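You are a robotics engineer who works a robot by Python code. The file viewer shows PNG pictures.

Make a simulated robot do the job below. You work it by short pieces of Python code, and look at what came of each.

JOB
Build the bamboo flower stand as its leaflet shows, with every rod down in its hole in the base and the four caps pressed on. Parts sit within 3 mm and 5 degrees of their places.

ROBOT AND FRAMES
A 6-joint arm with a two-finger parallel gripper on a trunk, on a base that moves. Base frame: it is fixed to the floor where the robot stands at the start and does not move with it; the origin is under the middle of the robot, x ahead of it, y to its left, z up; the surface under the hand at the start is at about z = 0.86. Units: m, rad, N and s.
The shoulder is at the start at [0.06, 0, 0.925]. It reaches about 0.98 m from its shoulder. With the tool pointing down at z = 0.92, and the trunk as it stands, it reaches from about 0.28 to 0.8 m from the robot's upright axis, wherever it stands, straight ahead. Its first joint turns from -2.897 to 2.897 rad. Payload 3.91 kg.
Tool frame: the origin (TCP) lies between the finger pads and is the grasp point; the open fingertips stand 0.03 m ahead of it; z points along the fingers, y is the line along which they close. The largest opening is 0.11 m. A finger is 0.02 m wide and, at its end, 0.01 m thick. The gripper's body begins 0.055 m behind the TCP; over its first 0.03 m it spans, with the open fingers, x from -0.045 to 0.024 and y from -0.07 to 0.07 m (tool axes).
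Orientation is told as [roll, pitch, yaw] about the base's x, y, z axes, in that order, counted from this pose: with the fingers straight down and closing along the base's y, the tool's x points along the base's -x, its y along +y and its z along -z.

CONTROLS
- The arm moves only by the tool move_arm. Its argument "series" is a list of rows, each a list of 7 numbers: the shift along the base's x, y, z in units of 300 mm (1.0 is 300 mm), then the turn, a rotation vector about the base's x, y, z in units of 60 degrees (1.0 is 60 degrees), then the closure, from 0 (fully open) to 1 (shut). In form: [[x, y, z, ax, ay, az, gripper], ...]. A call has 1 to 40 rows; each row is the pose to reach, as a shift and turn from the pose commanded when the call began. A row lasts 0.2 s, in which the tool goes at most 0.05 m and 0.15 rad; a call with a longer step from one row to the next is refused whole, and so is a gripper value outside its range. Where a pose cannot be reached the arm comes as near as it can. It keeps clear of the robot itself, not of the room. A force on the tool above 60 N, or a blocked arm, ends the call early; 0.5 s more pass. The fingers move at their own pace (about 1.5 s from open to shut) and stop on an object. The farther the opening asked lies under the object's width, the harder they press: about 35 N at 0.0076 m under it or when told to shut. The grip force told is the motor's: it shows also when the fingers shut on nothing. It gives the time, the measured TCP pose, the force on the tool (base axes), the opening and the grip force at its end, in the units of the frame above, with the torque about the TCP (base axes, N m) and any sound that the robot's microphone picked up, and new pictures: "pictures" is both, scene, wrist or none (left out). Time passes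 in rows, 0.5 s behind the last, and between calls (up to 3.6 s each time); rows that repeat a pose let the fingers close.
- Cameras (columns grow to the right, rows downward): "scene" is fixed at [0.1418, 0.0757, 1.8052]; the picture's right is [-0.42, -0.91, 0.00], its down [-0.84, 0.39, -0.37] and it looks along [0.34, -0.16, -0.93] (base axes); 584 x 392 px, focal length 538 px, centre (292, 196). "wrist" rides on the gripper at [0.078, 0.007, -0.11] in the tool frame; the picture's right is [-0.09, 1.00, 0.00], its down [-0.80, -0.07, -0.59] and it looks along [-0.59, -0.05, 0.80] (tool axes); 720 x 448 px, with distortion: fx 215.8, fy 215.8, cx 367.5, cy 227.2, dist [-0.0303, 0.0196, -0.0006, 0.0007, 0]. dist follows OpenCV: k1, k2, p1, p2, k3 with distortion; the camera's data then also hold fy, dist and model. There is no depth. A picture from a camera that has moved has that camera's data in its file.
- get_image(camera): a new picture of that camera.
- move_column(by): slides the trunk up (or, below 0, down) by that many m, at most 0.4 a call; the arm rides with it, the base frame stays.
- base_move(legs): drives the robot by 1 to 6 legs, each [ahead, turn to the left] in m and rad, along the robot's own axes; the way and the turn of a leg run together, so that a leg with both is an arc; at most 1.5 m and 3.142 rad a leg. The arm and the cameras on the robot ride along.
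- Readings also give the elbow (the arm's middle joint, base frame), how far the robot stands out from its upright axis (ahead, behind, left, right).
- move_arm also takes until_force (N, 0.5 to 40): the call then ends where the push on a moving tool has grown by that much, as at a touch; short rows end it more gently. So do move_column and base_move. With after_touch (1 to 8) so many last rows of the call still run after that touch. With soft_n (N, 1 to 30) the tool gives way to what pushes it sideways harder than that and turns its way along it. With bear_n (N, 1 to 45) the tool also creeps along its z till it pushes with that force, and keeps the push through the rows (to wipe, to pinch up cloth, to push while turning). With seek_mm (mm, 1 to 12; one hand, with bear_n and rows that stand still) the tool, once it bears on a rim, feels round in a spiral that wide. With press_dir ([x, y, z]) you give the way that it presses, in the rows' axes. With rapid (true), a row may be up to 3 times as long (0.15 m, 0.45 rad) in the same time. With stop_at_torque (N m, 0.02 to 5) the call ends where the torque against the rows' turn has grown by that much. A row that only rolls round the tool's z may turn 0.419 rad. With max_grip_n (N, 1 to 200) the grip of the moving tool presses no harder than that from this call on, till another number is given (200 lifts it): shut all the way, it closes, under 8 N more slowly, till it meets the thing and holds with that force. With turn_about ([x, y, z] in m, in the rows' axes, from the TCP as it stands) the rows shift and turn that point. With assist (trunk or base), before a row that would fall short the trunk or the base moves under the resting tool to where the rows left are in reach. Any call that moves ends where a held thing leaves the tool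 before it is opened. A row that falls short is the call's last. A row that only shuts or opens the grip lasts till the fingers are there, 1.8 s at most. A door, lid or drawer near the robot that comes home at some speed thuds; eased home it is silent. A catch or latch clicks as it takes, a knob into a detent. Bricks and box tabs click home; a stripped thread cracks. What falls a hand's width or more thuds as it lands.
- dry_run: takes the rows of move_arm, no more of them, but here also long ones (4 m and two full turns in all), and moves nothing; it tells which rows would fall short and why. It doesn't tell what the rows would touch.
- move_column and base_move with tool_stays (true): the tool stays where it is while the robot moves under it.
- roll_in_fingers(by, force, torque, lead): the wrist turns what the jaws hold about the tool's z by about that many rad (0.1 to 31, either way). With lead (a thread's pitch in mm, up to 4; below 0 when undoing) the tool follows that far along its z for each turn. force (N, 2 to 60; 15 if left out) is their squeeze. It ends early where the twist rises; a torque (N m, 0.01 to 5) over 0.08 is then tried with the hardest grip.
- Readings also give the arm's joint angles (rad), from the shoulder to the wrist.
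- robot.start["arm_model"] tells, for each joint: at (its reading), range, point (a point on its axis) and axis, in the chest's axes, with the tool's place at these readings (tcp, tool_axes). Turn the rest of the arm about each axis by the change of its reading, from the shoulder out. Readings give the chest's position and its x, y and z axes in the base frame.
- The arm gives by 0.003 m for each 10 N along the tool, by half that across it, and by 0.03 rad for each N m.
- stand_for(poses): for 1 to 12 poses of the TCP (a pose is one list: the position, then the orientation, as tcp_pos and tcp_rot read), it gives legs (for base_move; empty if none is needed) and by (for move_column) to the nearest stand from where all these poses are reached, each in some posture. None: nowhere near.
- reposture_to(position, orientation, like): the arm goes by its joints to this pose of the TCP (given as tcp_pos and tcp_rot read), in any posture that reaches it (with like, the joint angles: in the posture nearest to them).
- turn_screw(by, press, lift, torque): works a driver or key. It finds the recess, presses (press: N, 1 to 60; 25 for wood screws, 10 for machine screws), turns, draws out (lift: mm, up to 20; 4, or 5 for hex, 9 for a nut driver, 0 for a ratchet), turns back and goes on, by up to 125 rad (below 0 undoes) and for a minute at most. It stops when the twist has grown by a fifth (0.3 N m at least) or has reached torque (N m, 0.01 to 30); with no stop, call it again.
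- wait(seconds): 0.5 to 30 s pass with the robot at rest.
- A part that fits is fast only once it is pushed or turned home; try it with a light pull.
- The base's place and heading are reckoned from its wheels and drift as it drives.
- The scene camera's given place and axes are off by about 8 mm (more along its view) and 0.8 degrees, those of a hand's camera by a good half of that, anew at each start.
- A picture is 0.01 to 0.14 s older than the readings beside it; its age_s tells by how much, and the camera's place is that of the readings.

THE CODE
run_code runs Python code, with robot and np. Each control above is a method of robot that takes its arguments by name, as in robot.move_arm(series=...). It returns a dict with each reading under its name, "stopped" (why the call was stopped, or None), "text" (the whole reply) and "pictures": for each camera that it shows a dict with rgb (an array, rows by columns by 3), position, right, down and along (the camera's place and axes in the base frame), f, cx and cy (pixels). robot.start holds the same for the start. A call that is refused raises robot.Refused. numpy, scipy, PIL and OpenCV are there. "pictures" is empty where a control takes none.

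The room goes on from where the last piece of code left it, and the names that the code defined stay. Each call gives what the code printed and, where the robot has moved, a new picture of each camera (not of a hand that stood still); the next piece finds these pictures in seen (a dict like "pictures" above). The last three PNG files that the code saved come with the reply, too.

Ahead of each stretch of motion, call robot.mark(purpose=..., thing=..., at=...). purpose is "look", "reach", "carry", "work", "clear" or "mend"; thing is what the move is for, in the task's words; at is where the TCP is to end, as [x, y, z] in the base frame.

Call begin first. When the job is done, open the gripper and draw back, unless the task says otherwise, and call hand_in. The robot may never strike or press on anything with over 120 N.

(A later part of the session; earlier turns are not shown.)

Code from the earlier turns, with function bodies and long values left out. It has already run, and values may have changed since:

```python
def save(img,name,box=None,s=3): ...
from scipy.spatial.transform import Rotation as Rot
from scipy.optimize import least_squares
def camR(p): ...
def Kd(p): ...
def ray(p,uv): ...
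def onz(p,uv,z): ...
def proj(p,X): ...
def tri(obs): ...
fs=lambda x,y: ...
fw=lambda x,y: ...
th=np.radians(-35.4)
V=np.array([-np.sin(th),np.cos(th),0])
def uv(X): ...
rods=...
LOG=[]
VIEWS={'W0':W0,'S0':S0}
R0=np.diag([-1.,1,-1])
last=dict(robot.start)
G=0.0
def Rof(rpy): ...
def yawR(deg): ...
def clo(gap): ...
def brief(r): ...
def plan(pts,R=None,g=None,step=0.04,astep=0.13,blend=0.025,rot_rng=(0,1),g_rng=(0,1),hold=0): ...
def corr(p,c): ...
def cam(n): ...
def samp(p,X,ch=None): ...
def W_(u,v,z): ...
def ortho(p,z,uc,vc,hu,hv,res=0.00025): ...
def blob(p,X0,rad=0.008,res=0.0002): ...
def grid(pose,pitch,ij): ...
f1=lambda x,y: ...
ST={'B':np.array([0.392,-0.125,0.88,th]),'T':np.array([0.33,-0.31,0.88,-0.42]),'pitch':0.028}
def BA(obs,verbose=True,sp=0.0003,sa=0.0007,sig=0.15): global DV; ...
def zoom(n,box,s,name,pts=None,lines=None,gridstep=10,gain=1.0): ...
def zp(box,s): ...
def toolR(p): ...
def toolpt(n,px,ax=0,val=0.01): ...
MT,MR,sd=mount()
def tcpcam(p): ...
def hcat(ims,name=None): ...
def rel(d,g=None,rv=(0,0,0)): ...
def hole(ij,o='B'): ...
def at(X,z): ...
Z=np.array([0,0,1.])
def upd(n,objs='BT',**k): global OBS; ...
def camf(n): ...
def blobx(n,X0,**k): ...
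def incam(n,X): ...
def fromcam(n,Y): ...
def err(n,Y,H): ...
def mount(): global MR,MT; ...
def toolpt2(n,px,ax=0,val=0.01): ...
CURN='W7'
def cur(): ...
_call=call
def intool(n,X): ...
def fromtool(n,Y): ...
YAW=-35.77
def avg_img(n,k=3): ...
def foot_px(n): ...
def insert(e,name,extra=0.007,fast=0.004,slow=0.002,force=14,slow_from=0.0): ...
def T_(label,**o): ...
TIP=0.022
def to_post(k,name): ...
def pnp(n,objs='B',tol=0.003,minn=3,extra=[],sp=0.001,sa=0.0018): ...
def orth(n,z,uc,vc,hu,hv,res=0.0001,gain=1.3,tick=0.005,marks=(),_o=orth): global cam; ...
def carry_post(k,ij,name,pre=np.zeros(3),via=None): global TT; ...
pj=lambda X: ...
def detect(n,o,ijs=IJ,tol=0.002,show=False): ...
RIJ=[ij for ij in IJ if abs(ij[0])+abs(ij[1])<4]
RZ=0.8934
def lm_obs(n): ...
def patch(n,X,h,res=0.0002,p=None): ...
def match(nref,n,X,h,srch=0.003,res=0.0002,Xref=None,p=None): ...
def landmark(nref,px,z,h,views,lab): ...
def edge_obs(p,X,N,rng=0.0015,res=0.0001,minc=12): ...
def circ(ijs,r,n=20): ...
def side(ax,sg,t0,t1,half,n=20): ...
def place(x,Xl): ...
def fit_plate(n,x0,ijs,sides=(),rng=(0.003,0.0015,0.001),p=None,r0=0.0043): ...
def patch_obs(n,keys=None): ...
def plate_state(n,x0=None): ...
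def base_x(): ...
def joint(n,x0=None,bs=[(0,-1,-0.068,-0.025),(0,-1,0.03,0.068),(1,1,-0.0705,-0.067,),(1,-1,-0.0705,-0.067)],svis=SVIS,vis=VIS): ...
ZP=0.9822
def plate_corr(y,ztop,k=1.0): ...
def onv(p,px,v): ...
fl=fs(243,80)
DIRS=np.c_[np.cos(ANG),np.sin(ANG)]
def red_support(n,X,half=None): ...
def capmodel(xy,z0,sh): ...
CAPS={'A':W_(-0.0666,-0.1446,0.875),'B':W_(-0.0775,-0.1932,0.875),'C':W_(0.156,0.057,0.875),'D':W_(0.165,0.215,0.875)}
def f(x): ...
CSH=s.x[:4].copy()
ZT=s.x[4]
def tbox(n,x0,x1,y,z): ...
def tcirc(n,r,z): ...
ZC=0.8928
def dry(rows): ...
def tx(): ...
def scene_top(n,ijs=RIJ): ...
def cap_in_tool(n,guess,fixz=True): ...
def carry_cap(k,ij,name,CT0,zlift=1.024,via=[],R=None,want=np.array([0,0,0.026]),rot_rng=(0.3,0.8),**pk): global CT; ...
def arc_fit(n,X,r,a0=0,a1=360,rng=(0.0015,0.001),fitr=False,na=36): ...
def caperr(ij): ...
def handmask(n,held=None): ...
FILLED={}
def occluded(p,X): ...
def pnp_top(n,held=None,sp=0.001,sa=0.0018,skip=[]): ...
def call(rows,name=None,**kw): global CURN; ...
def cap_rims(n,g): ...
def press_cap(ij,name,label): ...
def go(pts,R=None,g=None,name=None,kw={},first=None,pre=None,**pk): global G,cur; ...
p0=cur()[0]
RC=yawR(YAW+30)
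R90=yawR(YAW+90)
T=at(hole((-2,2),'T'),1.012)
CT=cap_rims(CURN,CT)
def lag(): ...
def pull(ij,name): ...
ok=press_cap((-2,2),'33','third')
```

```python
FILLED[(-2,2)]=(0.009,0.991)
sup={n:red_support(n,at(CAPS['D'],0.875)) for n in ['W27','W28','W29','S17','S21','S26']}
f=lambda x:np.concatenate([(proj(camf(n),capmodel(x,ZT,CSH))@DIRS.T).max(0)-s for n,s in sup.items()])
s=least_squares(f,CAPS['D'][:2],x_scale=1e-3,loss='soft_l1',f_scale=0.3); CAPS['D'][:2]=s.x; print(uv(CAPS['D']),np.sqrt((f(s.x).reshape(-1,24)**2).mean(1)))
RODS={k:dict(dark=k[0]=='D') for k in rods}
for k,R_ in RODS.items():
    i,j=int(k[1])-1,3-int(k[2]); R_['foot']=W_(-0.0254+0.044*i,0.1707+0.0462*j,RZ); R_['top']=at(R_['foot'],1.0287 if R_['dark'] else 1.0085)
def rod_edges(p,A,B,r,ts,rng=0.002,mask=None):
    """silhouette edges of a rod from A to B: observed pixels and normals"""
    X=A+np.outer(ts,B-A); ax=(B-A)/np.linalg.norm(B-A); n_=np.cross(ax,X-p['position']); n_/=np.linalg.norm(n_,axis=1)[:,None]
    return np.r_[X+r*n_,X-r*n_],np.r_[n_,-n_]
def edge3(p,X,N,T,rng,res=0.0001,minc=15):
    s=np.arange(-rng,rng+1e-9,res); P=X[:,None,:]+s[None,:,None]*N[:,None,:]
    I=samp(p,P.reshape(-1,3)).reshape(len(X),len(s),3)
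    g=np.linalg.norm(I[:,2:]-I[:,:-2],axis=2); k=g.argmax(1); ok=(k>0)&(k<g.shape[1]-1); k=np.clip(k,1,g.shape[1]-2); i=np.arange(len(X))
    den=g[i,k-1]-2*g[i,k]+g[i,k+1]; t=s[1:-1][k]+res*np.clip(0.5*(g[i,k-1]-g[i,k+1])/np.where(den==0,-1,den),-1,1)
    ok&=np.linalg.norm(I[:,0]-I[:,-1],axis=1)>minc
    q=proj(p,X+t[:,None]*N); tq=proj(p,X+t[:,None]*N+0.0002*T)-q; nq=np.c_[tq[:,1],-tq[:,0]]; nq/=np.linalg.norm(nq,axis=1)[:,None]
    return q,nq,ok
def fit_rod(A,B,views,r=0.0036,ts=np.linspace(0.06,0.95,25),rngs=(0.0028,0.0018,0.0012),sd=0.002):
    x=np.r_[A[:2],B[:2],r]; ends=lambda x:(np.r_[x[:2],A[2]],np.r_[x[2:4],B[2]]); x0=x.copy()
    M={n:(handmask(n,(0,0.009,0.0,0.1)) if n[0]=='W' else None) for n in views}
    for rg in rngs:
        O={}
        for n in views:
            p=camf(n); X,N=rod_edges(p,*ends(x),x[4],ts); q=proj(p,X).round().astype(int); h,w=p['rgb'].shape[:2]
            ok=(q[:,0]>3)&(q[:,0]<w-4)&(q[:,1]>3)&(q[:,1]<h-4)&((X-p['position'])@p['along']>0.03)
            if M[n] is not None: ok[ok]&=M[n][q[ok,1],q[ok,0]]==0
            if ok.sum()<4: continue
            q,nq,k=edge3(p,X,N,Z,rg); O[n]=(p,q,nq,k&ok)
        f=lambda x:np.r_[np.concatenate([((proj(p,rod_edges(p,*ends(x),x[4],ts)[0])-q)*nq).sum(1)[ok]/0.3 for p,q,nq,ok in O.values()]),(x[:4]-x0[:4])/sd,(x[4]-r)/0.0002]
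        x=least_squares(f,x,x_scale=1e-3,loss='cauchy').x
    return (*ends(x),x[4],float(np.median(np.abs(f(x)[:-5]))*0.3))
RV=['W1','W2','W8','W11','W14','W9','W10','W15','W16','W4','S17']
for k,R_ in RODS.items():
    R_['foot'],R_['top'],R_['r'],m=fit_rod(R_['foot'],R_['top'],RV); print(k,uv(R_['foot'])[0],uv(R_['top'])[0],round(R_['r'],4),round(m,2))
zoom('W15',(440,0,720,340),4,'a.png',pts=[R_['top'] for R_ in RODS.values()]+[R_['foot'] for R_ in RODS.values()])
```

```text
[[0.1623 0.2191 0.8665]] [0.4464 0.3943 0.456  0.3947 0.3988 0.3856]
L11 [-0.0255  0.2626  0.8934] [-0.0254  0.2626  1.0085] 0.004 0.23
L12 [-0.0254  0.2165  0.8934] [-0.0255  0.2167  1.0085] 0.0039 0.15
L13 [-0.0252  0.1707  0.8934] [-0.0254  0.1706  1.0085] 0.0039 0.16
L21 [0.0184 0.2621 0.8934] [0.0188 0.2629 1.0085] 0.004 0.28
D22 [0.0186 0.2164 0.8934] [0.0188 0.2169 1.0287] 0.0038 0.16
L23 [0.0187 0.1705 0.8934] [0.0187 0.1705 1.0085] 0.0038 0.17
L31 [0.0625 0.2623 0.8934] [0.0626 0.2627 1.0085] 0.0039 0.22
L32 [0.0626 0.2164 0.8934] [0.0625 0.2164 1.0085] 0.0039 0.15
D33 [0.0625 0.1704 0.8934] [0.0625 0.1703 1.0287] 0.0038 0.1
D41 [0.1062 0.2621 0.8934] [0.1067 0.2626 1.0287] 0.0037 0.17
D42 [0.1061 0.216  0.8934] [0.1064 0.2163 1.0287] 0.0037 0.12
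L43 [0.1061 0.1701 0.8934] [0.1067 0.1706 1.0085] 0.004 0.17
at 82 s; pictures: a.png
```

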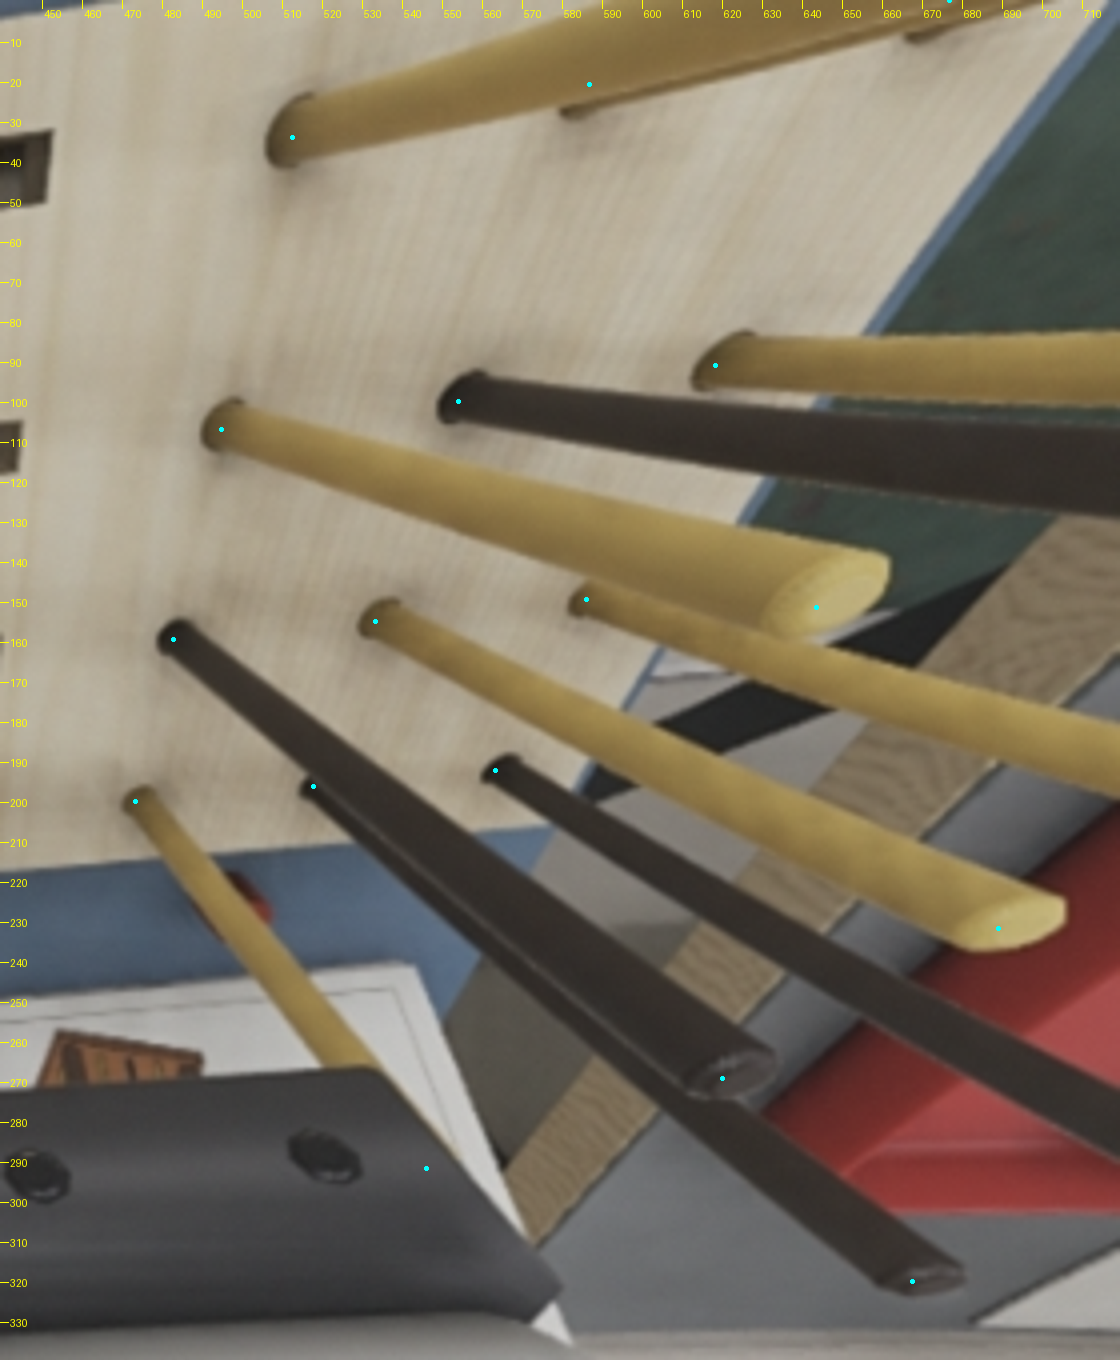

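```python
CAPS['D']=W_(0.1622,0.2186,ZT)
DV[CURN]=np.zeros(6); OBJS=''; HELD=None
TILT=Rot.from_rotvec(np.radians(2.5)*V); RD=TILT*yawR(YAW+180)
WANT=np.array([-0.002,0,0.0262]); TD=CAPS['D']-(RD.as_matrix()@R0)@WANT; print(uv(TD))
p0=cur()[0]; dry([rel(at(TD,1.07)-p0,rv=(RD*cur()[1].inv()).as_rotvec()),rel(TD-p0,rv=(RD*cur()[1].inv()).as_rotvec())])
robot.mark(purpose='reach',thing='fourth cap',at=list(TD))
r=go([at(p0,1.078),at(TD,1.078),at(TD,0.978)],RD,name='35',first=clo(0.034),pre=-0.0035*Z,hold=1,blend=0.025,rot_rng=(0.07,0.8))
print(r['joint angles'])
zoom('S35',(180,0,330,170),6,'a.png',gain=1.1)
zoom(CURN,(200,60,540,300),4,'b.png',gain=1.2,pts=[at(CAPS['D'],0.882)]+[R_['top'] for k,R_ in RODS.items() if k[1]=='4'])
```

```text
[[0.1653 0.2186 0.8926]]
dry: every row is in reach
t 87.5 pos [0.6536, -0.041, 0.9772] uv [0.1657 0.2184 0.9772] rot [0.0, -0.037, 2.517] F [0.6, 0.1, 0.6] T [0.0, -0.01, 0.01] gap 0.0343 gf 0.1 stopped None
    ["joints allow a turn about the tool's z of: [5.585, -0.349]"]
pnp: too few 0
   tcp uv [0.1649 0.2168 0.9778] rpy [ 0.0022 -0.0372  2.5192]
[0.077, 0.534, 0.0, 1.319, 0.021, 1.321, -2.601]
at 88 s; pictures: scene, wrist, a.png, b.png
```

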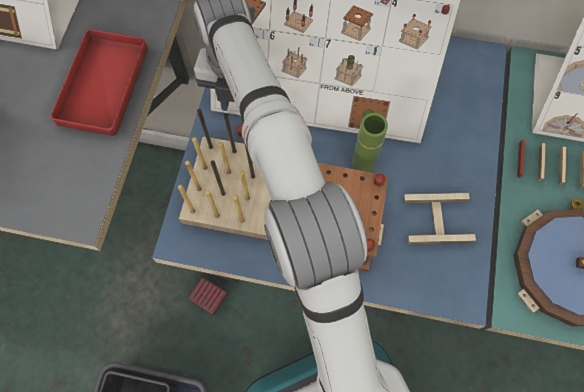

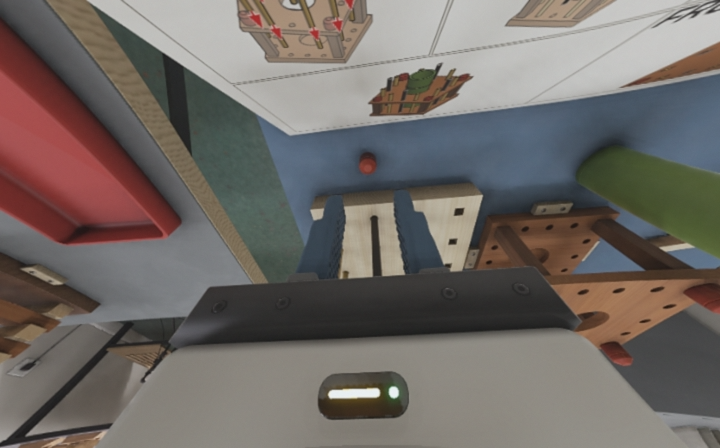

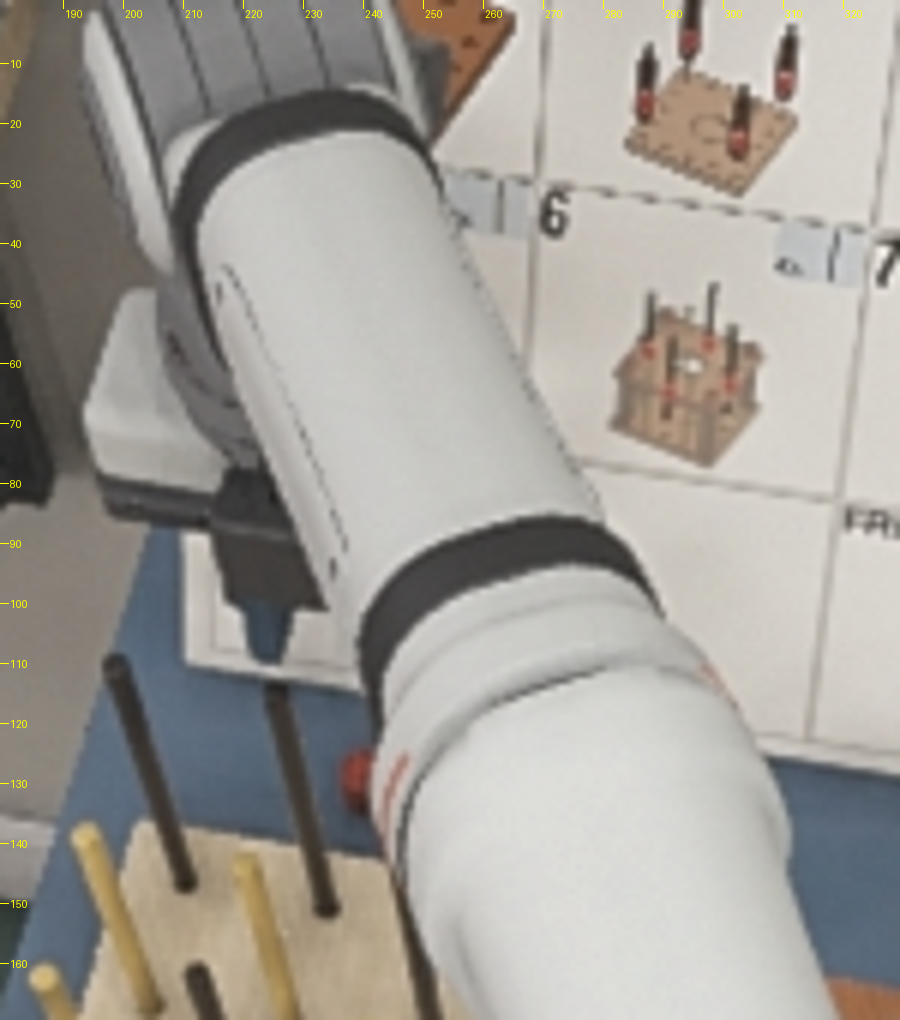

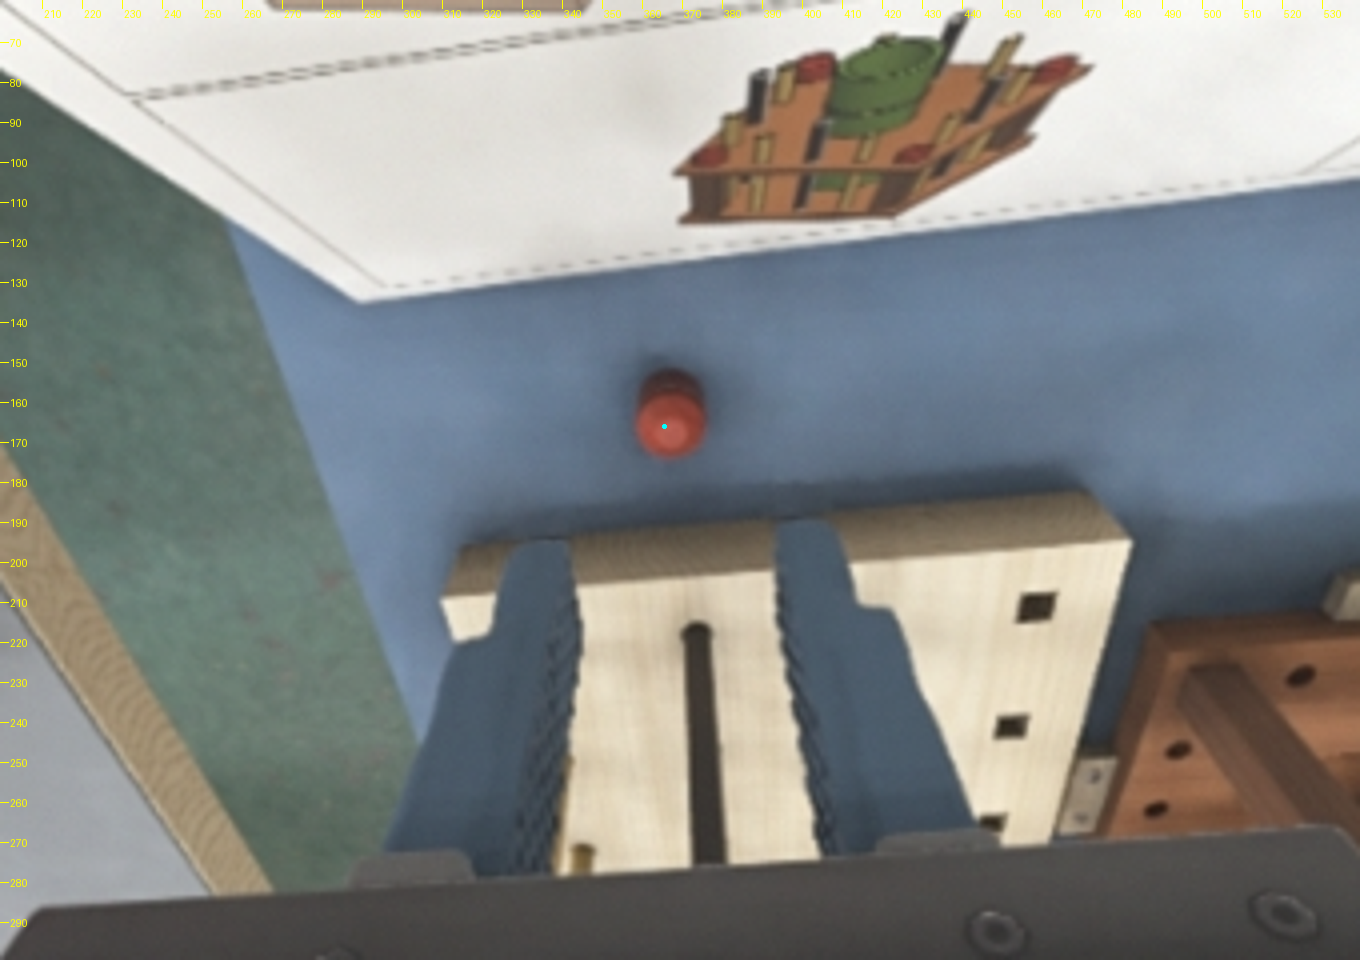

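```python
pnp('W35','B',extra=lm_obs('W35')); print(uv(cur()[0]))
L=[np.array([fromtool('W35',np.array(c)) for c in [(-0.045,-0.016,z),(-0.045,0.016,z),(-0.024,0.016,z)]]) for z in (-0.063,-0.093)]
zoom('S35',(190,40,260,140),10,'a.png',gain=1.5,lines=L,pts=[RODS['D42']['top']])
for z in (-0.063,-0.055,-0.05): print(z,[uv(onz(cam('S35'),(180+227/6-.5,603/6-.5),cur()[0][2]-z))[0]])
T_('leaflet line L',W35=(200+131/4-.5,60+98/4-.5),S0=(190+128/5-.5,340/5-.5))
T_('leaflet corner',W35=(200+358/4-.5,60+303/4-.5),S0=fl)
T_('leaflet line mid',W35=(433.5,54.5),S0=(190+387/5-.5,374/5-.5))
def cap_world(n,X0):
    s_=red_support(n,X0+0.008*Z); f=lambda x:np.r_[(proj(camf(n),capmodel(x[:2],X0[2],CSH))@DIRS.T).max(0)+x[2]-s_,x[2]]
    x=least_squares(f,np.r_[X0[:2],0],x_scale=[1e-3,1e-3,1],loss='soft_l1',f_scale=0.3).x; return np.r_[x[:2],X0[2]]
X=cap_world('W35',CAPS['D']); print(uv(X))
```

```text
pnp W35 9 rms 0.08 [-1.  -0.2 -0.   0.1 -0.5  0.9]
[[0.1652 0.2178 0.9777]]
-0.063 [array([0.1245, 0.2334, 1.0407])]
-0.055 [array([0.1291, 0.2356, 1.0327])]
-0.05 [array([0.1319, 0.237 , 1.0277])]
leaflet line L [ 0.7522 -0.0355  0.9524] uv [0.2429 0.28   0.9524] [0.0006, 0.0006]
leaflet corner [ 0.7192 -0.0011  0.8722] uv [0.1961 0.2889 0.8722] [0.0001, 0.0001]
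leaflet line mid [ 0.6958 -0.1187  0.9552] uv [0.2451 0.1795 0.9552] [0.0001, 0.0001]
[[0.1618 0.2181 0.8665]]
at 88 s; pictures: a.png
```

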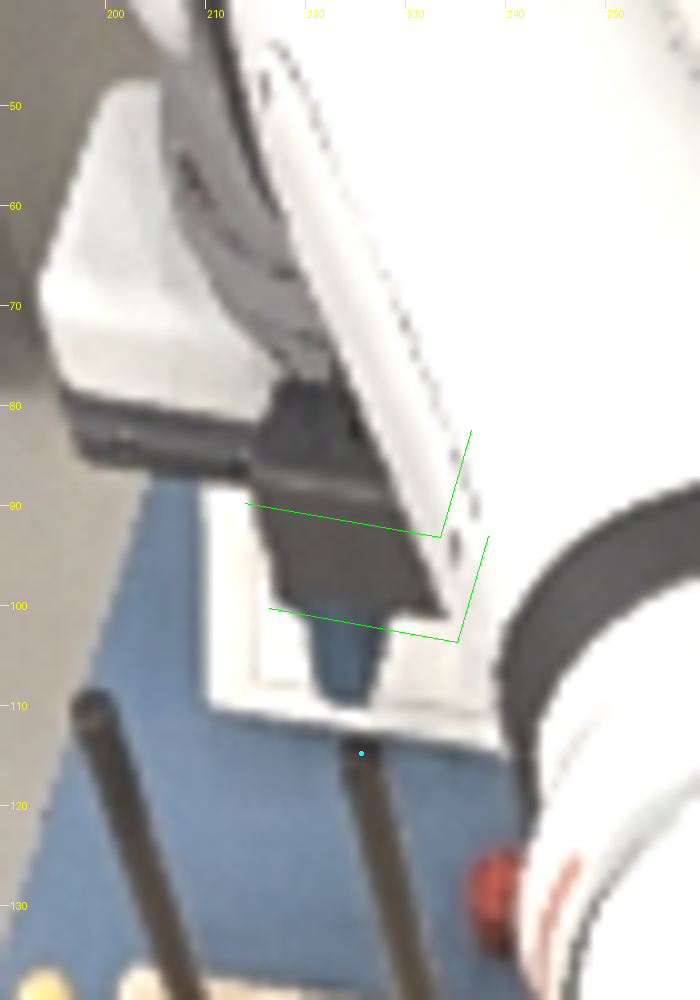

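```python
ims=[]
for n in ['1','18','32','9']:
    q=proj(cam('S'+n),camf('W'+n)['position'])[0].astype(int); box=(q[0]-22,q[1]-20,q[0]+18,q[1]+20); print(n,box)
    p=camf('W'+n); Rc=camR(p); Ls=[]
    for zz in (0.0,-0.022):
        Ls.append(np.array([p['position']+Rc@np.array([sx*0.0125+0.002,sy*0.0125,zz]) for sx,sy in [(-1,-1),(1,-1),(1,1),(-1,1),(-1,-1)]]))
    ims.append(zoom('S'+n,box,10,None,gain=1.8,lines=Ls))
hcat(ims,'a.png')
```

```text
1 (np.int64(221), np.int64(194), np.int64(261), np.int64(234))
18 (np.int64(344), np.int64(207), np.int64(384), np.int64(247))
32 (np.int64(332), np.int64(195), np.int64(372), np.int64(235))
9 (np.int64(260), np.int64(240), np.int64(300), np.int64(280))
at 88 s; pictures: a.png
```

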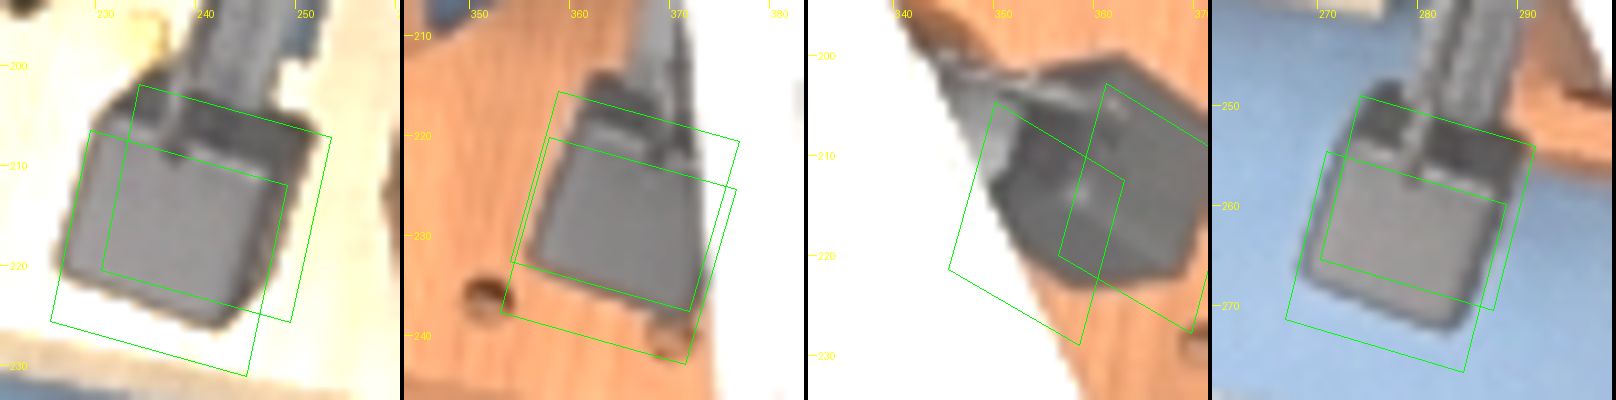

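```python
CAPS['D']=X.copy(); WANT=np.array([-0.0015,0,0.0262])
TD=CAPS['D']-(cur()[1].as_matrix()@R0)@WANT; print(uv(TD),uv(cur()[0]))
r=go([TD],None,name='36',hold=1,step=0.018)
pnp(CURN,'',extra=lm_obs(CURN),minn=2)
X=cap_world(CURN,CAPS['D']); CT=intool(CURN,X); print(uv(X),CT)
zoom(CURN,(320,160,420,250),7,'a.png',gain=1.4)
```

```text
[[0.1643 0.2182 0.8927]] [[0.1652 0.2178 0.9777]]
t 89.1 pos [0.6537, -0.039, 0.8942] uv [0.1647 0.2201 0.8942] rot [0.0, -0.037, 2.517] F [-0.3, -0.9, -0.2] T [0.01, 0.0, -0.01] gap 0.0343 gf 0.0 stopped None
    ["joints allow a turn about the tool's z of: [5.585, -0.349]"]
pnp: too few 0
   tcp uv [0.1647 0.2176 0.8935] rpy [-0.0004 -0.0375  2.5201]
pnp: too few 0
[[0.162  0.2176 0.8665]] [-0.0017  0.      0.027 ]
at 89 s; pictures: scene, wrist, a.png
```

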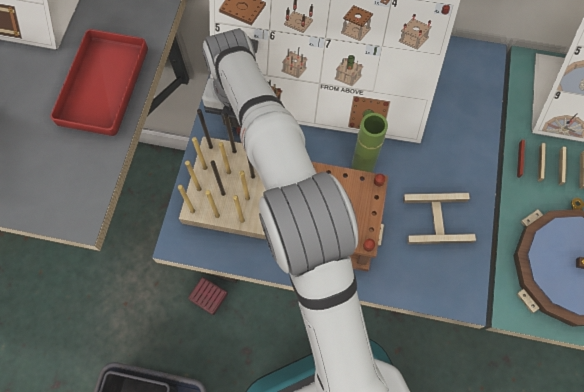

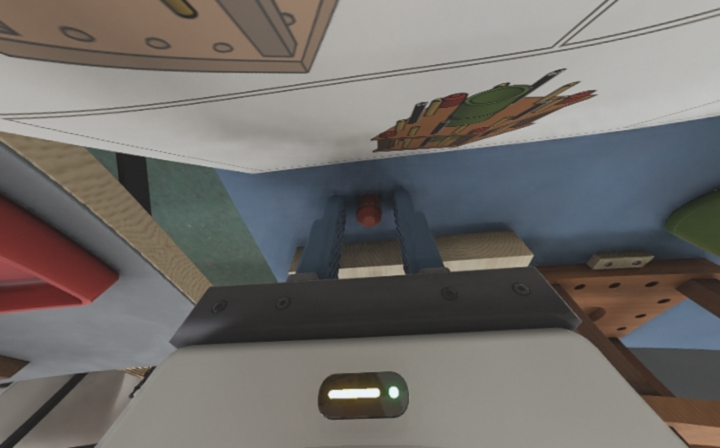

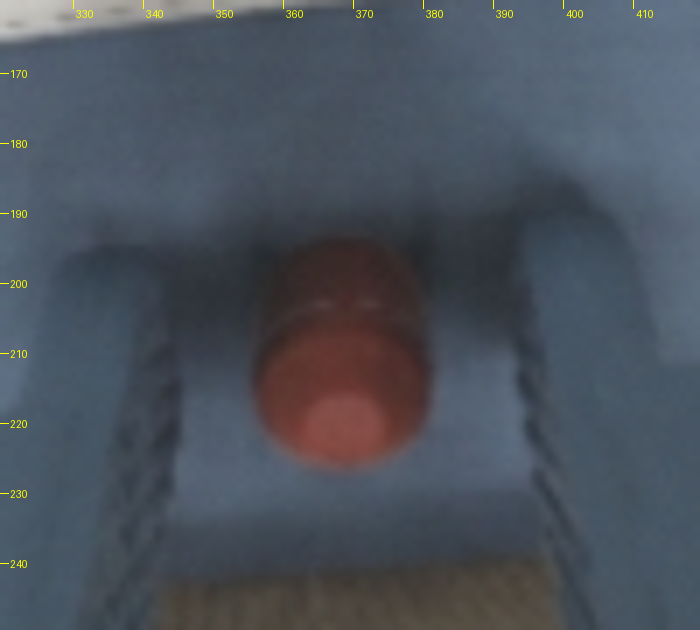

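```python
OBJS='T'; HELD=(-0.0017,0.009,0.008,0.028)
p0,Rc=cur(); R=yawR(-90)*Rc; CT[1]=0
T=at(hole((2,2),'T'),ZP+0.004)-(R.as_matrix()@R0)@CT
robot.mark(purpose='carry',thing='fourth cap',at=list(T))
r=go([at(p0,1.075),at(T,1.075),T],R,name='37',first=1,hold=1,blend=0.025,rot_rng=(0.33,0.95),astep=0.14)
def cap_rims(n,g):
    X=fromtool(n,g); a0=np.degrees(tcpcam(camf(n))[1].as_euler('xyz')[2]-th)
    Xb,_=arc_fit(n,X,0.0086,a0+110,a0+250); Xt,_=arc_fit(n,X+0.0154*Z,0.0086,a0-70,a0+70); b_,t_=intool(n,Xb),intool(n,Xt-0.0154*Z); print('rims',b_,t_)
    return np.array([(b_[0]+t_[0])/2,(b_[1]+t_[1])/4,g[2]])
CT=cap_rims(CURN,CT); e=caperr((2,2))
zoom(CURN,(320,150,420,260),7,'a.png',gain=1.4)
```

```text
t 95.0 pos [0.4778, -0.1116, 1.0133] uv [0.0633 0.059  1.0133] rot [0.001, -0.039, 0.949] F [0.1, -0.1, -0.1] T [0.0, 0.0, 0.02] gap 0.0168 gf 34.7 stopped None
    ["joints allow a turn about the tool's z of: [4.189, -1.745]"]
pnp_top W37 284 med 0.17 [-0.2 -0.8 -0.4 -3.7  0.4  2.4]
   tcp uv [0.0632 0.0587 1.0119] rpy [ 0.0021 -0.0441  0.9489]
rims [-0.0009  0.0002  0.027 ] [-0.0015  0.0001  0.027 ]
cap err mm [  0.18   0.36 -13.1 ]
at 95 s; pictures: scene, wrist, a.png
```

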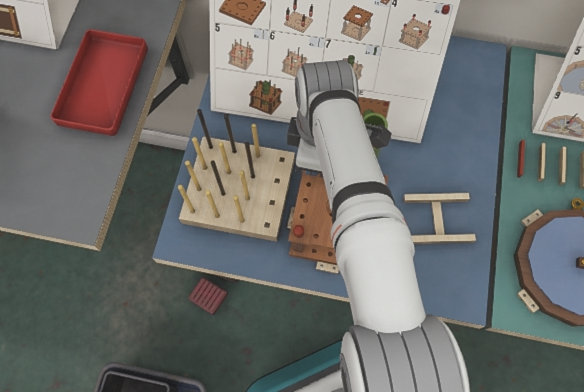

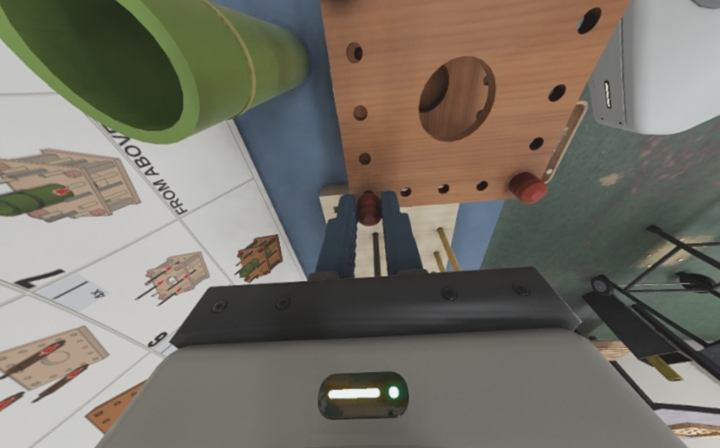

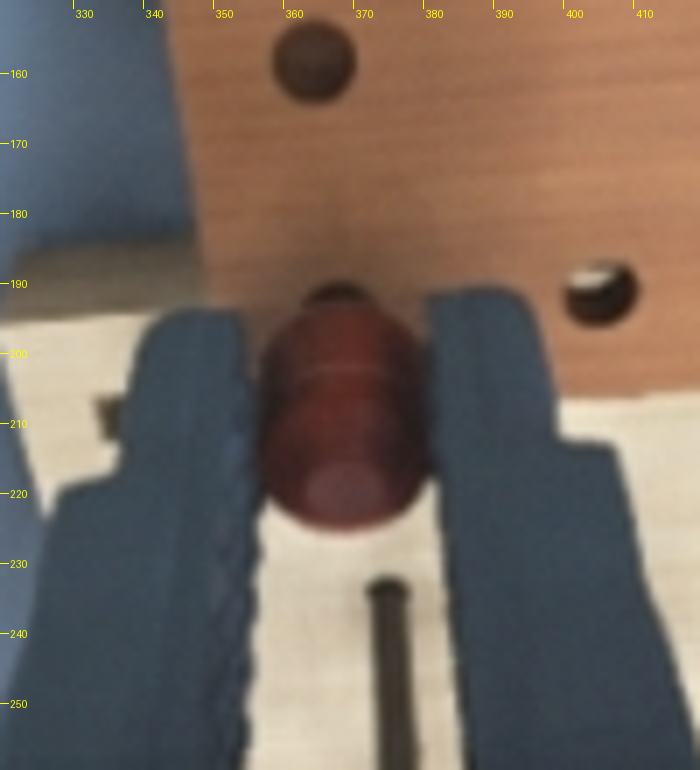

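```python
ok=press_cap((2,2),'38','fourth')
if ok: dz=pull((2,2),'39')
zoom(CURN,(320,150,420,260),7,'a.png',gain=1.4)
```

```text
cap err mm [  0.18   0.36 -13.1 ]
t 97.4 pos [0.4787, -0.1108, 1.001] uv [0.0636 0.0602 1.001 ] rot [-0.003, -0.042, 0.953] F [-0.8, -0.2, 17.3] T [0.01, 0.04, 0.01] gap 0.0168 gf 35.0 stopped None
    ["joints allow a turn about the tool's z of: [4.189, -1.745]", 'heard: snap']
pnp_top W38 283 med 0.17 [ 0.4 -0.1 -0.9 -4.2  0.5 -0.5]
   tcp uv [0.0636 0.0588 0.9997] rpy [-0.0044 -0.0458  0.9502]
cap err mm [-0.32  0.2  -0.89]
t 98.1 pos [0.4797, -0.1109, 1.0016] uv [0.0645 0.0607 1.0016] rot [0.002, -0.04, 0.952] F [-0.5, 0.5, -0.9] T [-0.03, 0.03, 0.0] gap 0.0168 gf 34.7 stopped None
    ['mean force: [0.12, -0.06, -0.65]', "joints allow a turn about the tool's z of: [4.189, -1.745]"]
pnp_top W39 285 med 0.18 [ 0.  -1.5  1.9  2.7  2.   1.2]
   tcp uv [0.0639 0.0592 0.9998] rpy [ 0.004  -0.0375  0.9506]
cap err mm [-0.48  0.03 -0.91]
hand rose 0.0036317539307944013
at 98 s; pictures: scene, wrist, a.png
```

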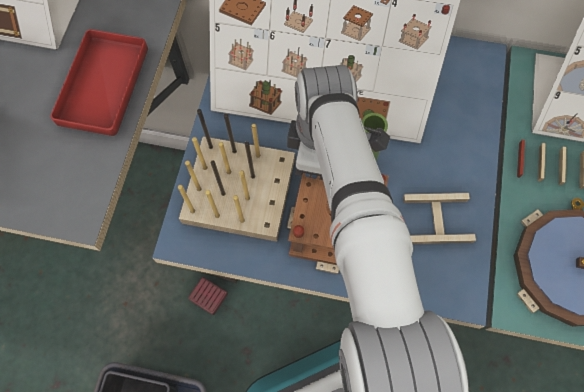

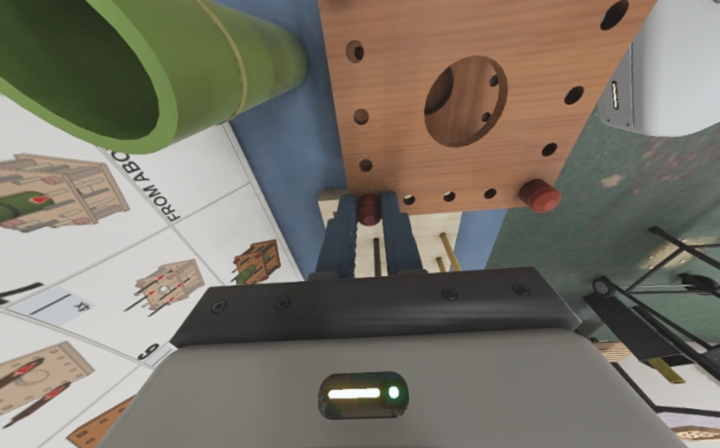

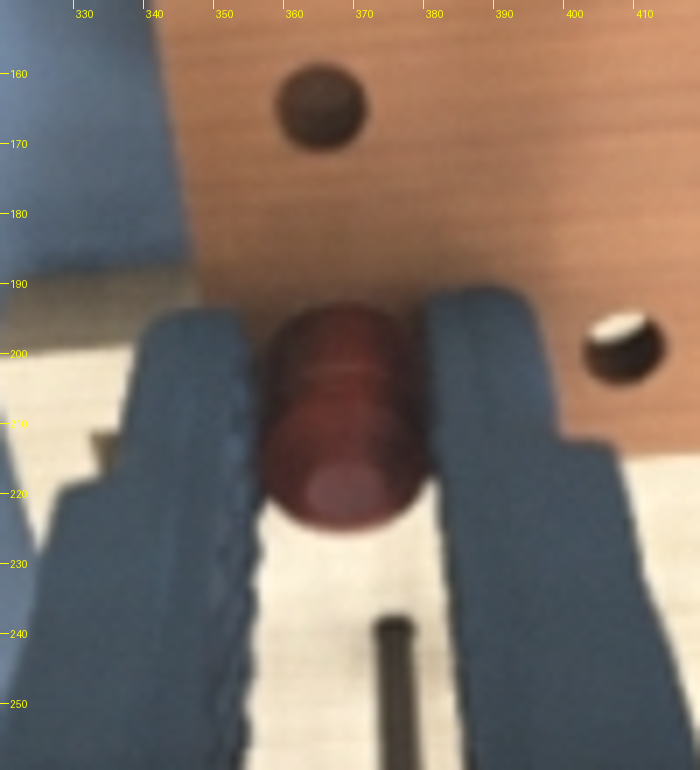

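```python
FILLED[(2,2)]=(0.009,0.991)
DV[CURN]=DV[CURN]*0; OBJS='R'; HELD=None
def rack_pnp(n):
    DV[n]=np.zeros(6); ex=lm_obs(n); pnp(n,'',extra=ex,minn=2); return ex
def call(rows,name=None,**kw):
    global CURN
    if name is None: name='x%d'%len(LOG)
    kw['pictures']='both'
    r=_call(rows,name,**kw); CURN='W'+name
    if OBJS=='T': pnp_top(CURN,HELD)
    elif OBJS=='R': rack_pnp(CURN)
    else: pnp(CURN,OBJS)
    X,R=cur(); print('   tcp uv',uv(X)[0],'rpy',R.as_euler('xyz'))
    return r
def rod_grasp(k): R_=RODS[k]; return R_['top']+(TIP-0.020)*Z
p0=cur()[0]; T=rod_grasp('L13')
robot.mark(purpose='reach',thing='light rod 1',at=list(T))
r=go([at(p0,1.066),at(T,1.066),T],yawR(YAW),clo(0.024),name='40',first=clo(0.030),pre=-0.0025*Z,hold=1,blend=0.025,rot_rng=(0.1,0.9),g_rng=(0.3,0.7),astep=0.14)
print(intool(CURN,RODS['L13']['foot']),intool(CURN,RODS['L13']['top']))
zoom(CURN,(320,130,420,260),7,'a.png',gain=1.2,pts=[RODS['L13']['foot'],RODS['L13']['top']])
```

```text
t 103.1 pos [0.4699, 0.0325, 1.0083] uv [-0.0266  0.1719  1.0083] rot [-0.004, -0.001, -0.626] F [0.0, 0.2, -0.4] T [0.02, 0.02, 0.01] gap 0.024 gf 0.0 stopped None
    ["joints allow a turn about the tool's z of: [2.269, -3.665]"]
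pnp: too few 1
   tcp uv [-0.0257  0.1707  1.0088] rpy [-0.0027  0.0003 -0.6241]
[-0.0005  0.0003  0.1154] [-0.0003 -0.0001  0.0003]
at 103 s; pictures: scene, wrist, a.png
```

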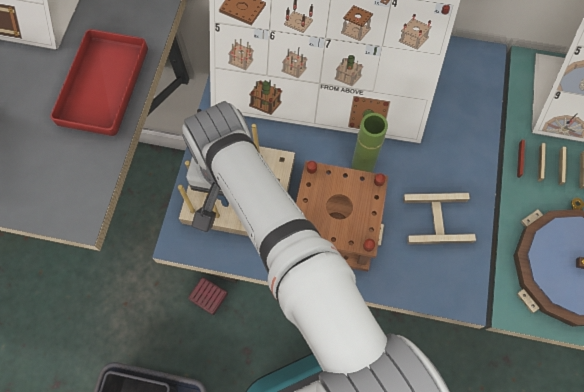

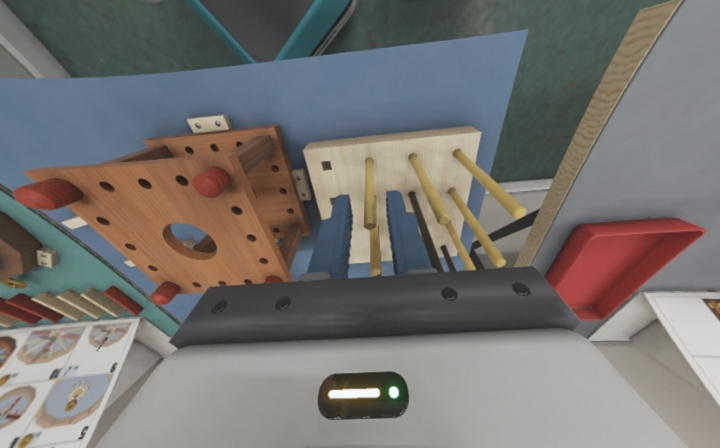

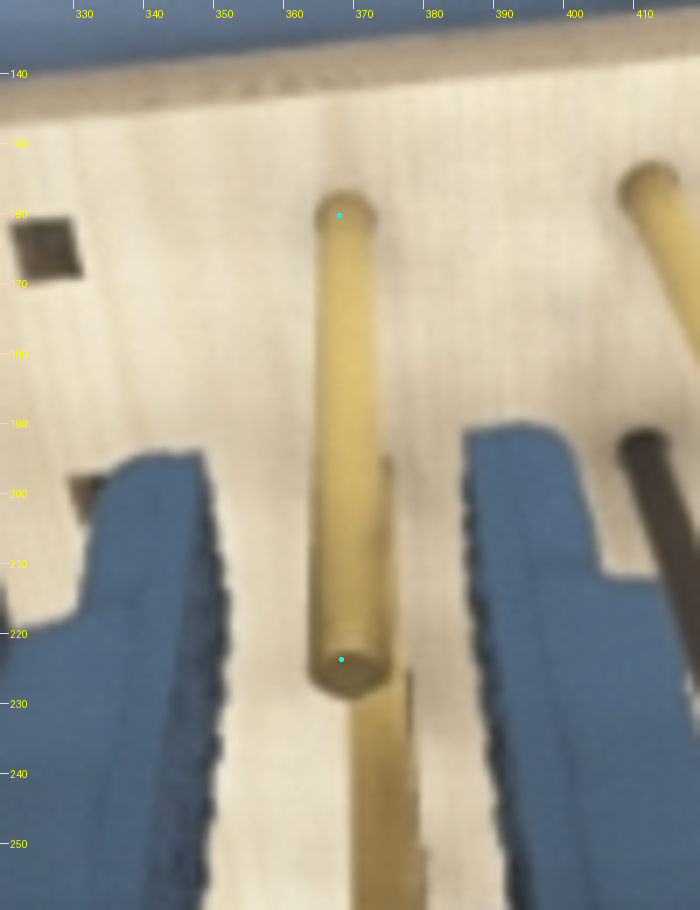

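```python
avg_img('S40',4); w=scene_top('S40'); ST['T'][[0,1,3]]=w
def pnp_top(n,held=None,sp=0.001,sa=0.0018,skip=[],extra=[],keep=False):
    x=DV.get(n,np.zeros(6)).copy() if keep else np.zeros(6); p0=cam(n); m=handmask(n,held); t=tx()
    ijs=[ij for ij in RIJ if ij not in FILLED and ij not in skip]
    L=([circ(ijs,0.0043)] if ijs else [])+[circ([(0,0)],0.0222,60)]
    cl=Rot.from_euler('xyz',t[3:]).inv().apply(p0['position']-t[:3])
    for ax in (0,1):
        for sg in (-1,1):
            if sg*cl[ax]<0.066: L.append(side(ax,sg,-0.068,0.068,0.0722,30))
    X=place(t,np.concatenate([l[0] for l in L])); N=Rot.from_euler('xyz',t[3:]).apply(np.concatenate([l[1] for l in L]))
    q=proj(p0,X).round().astype(int); ok=(q[:,0]>6)&(q[:,0]<714)&(q[:,1]>6)&(q[:,1]<440)&((X-p0['position'])@p0['along']>0.04)
    X,N,q=X[ok],N[ok],q[ok]; ok=(m[q[:,1],q[:,0]]==0)&~occluded(p0,X); X,N=X[ok],N[ok]
    if len(X)<30: DV[n]=x; print('pnp_top: too few'); return
    for rg in (0.003,0.0015,0.0009):
        q,nq,ok=edge_obs(corr(p0,x),X,N,rg)
        f=lambda x:np.r_[((proj(corr(p0,x),X)-q)*nq).sum(1)[ok]/(0.3 if rg<0.002 else 0.6),np.array([(proj(corr(p0,x),Y)[0]-u_)/0.1 for Y,u_ in extra]).ravel(),x[:3]/sp,x[3:]/sa]
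        x=least_squares(f,x,x_scale=1e-3,loss='cauchy').x
    DV[n]=x; print('pnp_top',n,ok.sum(),len(extra),'med',round(float(np.median(np.abs(f(x)[:-6]))*0.3),2),(x*1000).round(1))
def rack_pnp(n):
    DV[n]=np.zeros(6); ex=lm_obs(n); pnp_top(n,None,extra=ex)
rack_pnp(CURN); print(intool(CURN,RODS['L13']['foot']),intool(CURN,RODS['L13']['top']))
def toolcam(n):
    q=dict(VIEWS[n]); q['position']=MT.copy(); q['right'],q['down'],q['along']=MR.T; return q
def rod_y(n,g,z0,z1,r=0.0039):
    """lateral place (y at z0, y at z1) of a rod in the tool frame from its side edges; g=(x0,y0,x1,y1)"""
    p=toolcam(n); ts=np.linspace(0,1,40); x=np.array([g[1],g[3],r])
    E=lambda x:rod_edges(p,np.array([g[0],x[0],z0]),np.array([g[2],x[1],z1]),x[2],ts)
    for rg in (0.0028,0.0015,0.001):
        X,N=E(x); q,nq,ok=edge3(p,X,N,Z,rg,minc=10)
        f=lambda x:np.r_[((proj(p,E(x)[0])-q)*nq).sum(1)[ok]/0.25,(x[2]-r)/0.0002,(x[:2]-np.array([g[1],g[3]]))/0.003]
        x=least_squares(f,x,x_scale=1e-3,loss='cauchy').x
    return x,ok.sum(),float(np.median(np.abs(f(x)[:-3])))
F_,T__=intool(CURN,RODS['L13']['foot']),intool(CURN,RODS['L13']['top'])
yy=rod_y(CURN,(T__[0],T__[1],F_[0],F_[1]),0.01,0.105); print(yy)
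GR={'foot':F_,'top':T__}
pre=(cur()[1].as_matrix()@R0)@np.array([0,yy[0][0],0]); p0=cur()[0]+pre
OBJS='T'; HELD=(0,0.005,-0.003,0.145); ij=(-2,-1)
T=at(hole(ij,'T'),1.124)
robot.mark(purpose='carry',thing='light rod 1',at=list(T))
r=go([at(p0,1.155),at(T,1.155),T],yawR(YAW),name='41',first=1,pre=pre,hold=2,blend=0.03,rot_rng=(0.3,0.8))
zoom(CURN,(330,125,410,245),9,'a.png',gain=1.3)
zoom('S41',(290,190,400,280),8,'b.png',gain=1.3)
```

```text
plate S40 uv [0.005  0.0039 0.9716] rpy [-0.0022 -0.0003 -0.6236] r 0.0041 half 0.0721 n 270 med 0.09200000000000001
top by blobs 8 [0.005  0.0038 0.    ] -0.6226710260688616 0.05177094700023055
pnp_top W40 274 1 med 0.15 [-0.4 -0.5 -1.8 -0.2 -1.3  0.2]
[-0.002   0.0008  0.1166] [-0.0019  0.0003  0.0015]
(array([0.0004, 0.0006, 0.0039]), np.int64(74), 0.489584040853015)
t 106.8 pos [0.3361, -0.1119, 1.1235] uv [-0.052  -0.0233  1.1235] rot [0.003, 0.0, -0.624] F [-0.9, -0.5, -0.2] T [0.0, 0.01, -0.02] gap 0.0063 gf 35.0 stopped None
    ['mean force: [0.08, -0.01, 0.04]', "joints allow a turn about the tool's z of: [2.618, -3.142]"]
pnp_top W41 208 0 med 0.13 [ 0.4 -0.9 -1.2  0.6  1.6  0.7]
   tcp uv [-0.0522 -0.0249  1.1236] rpy [ 0.0041 -0.0006 -0.6231]
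at 107 s; pictures: scene, wrist, a.png, b.png
```

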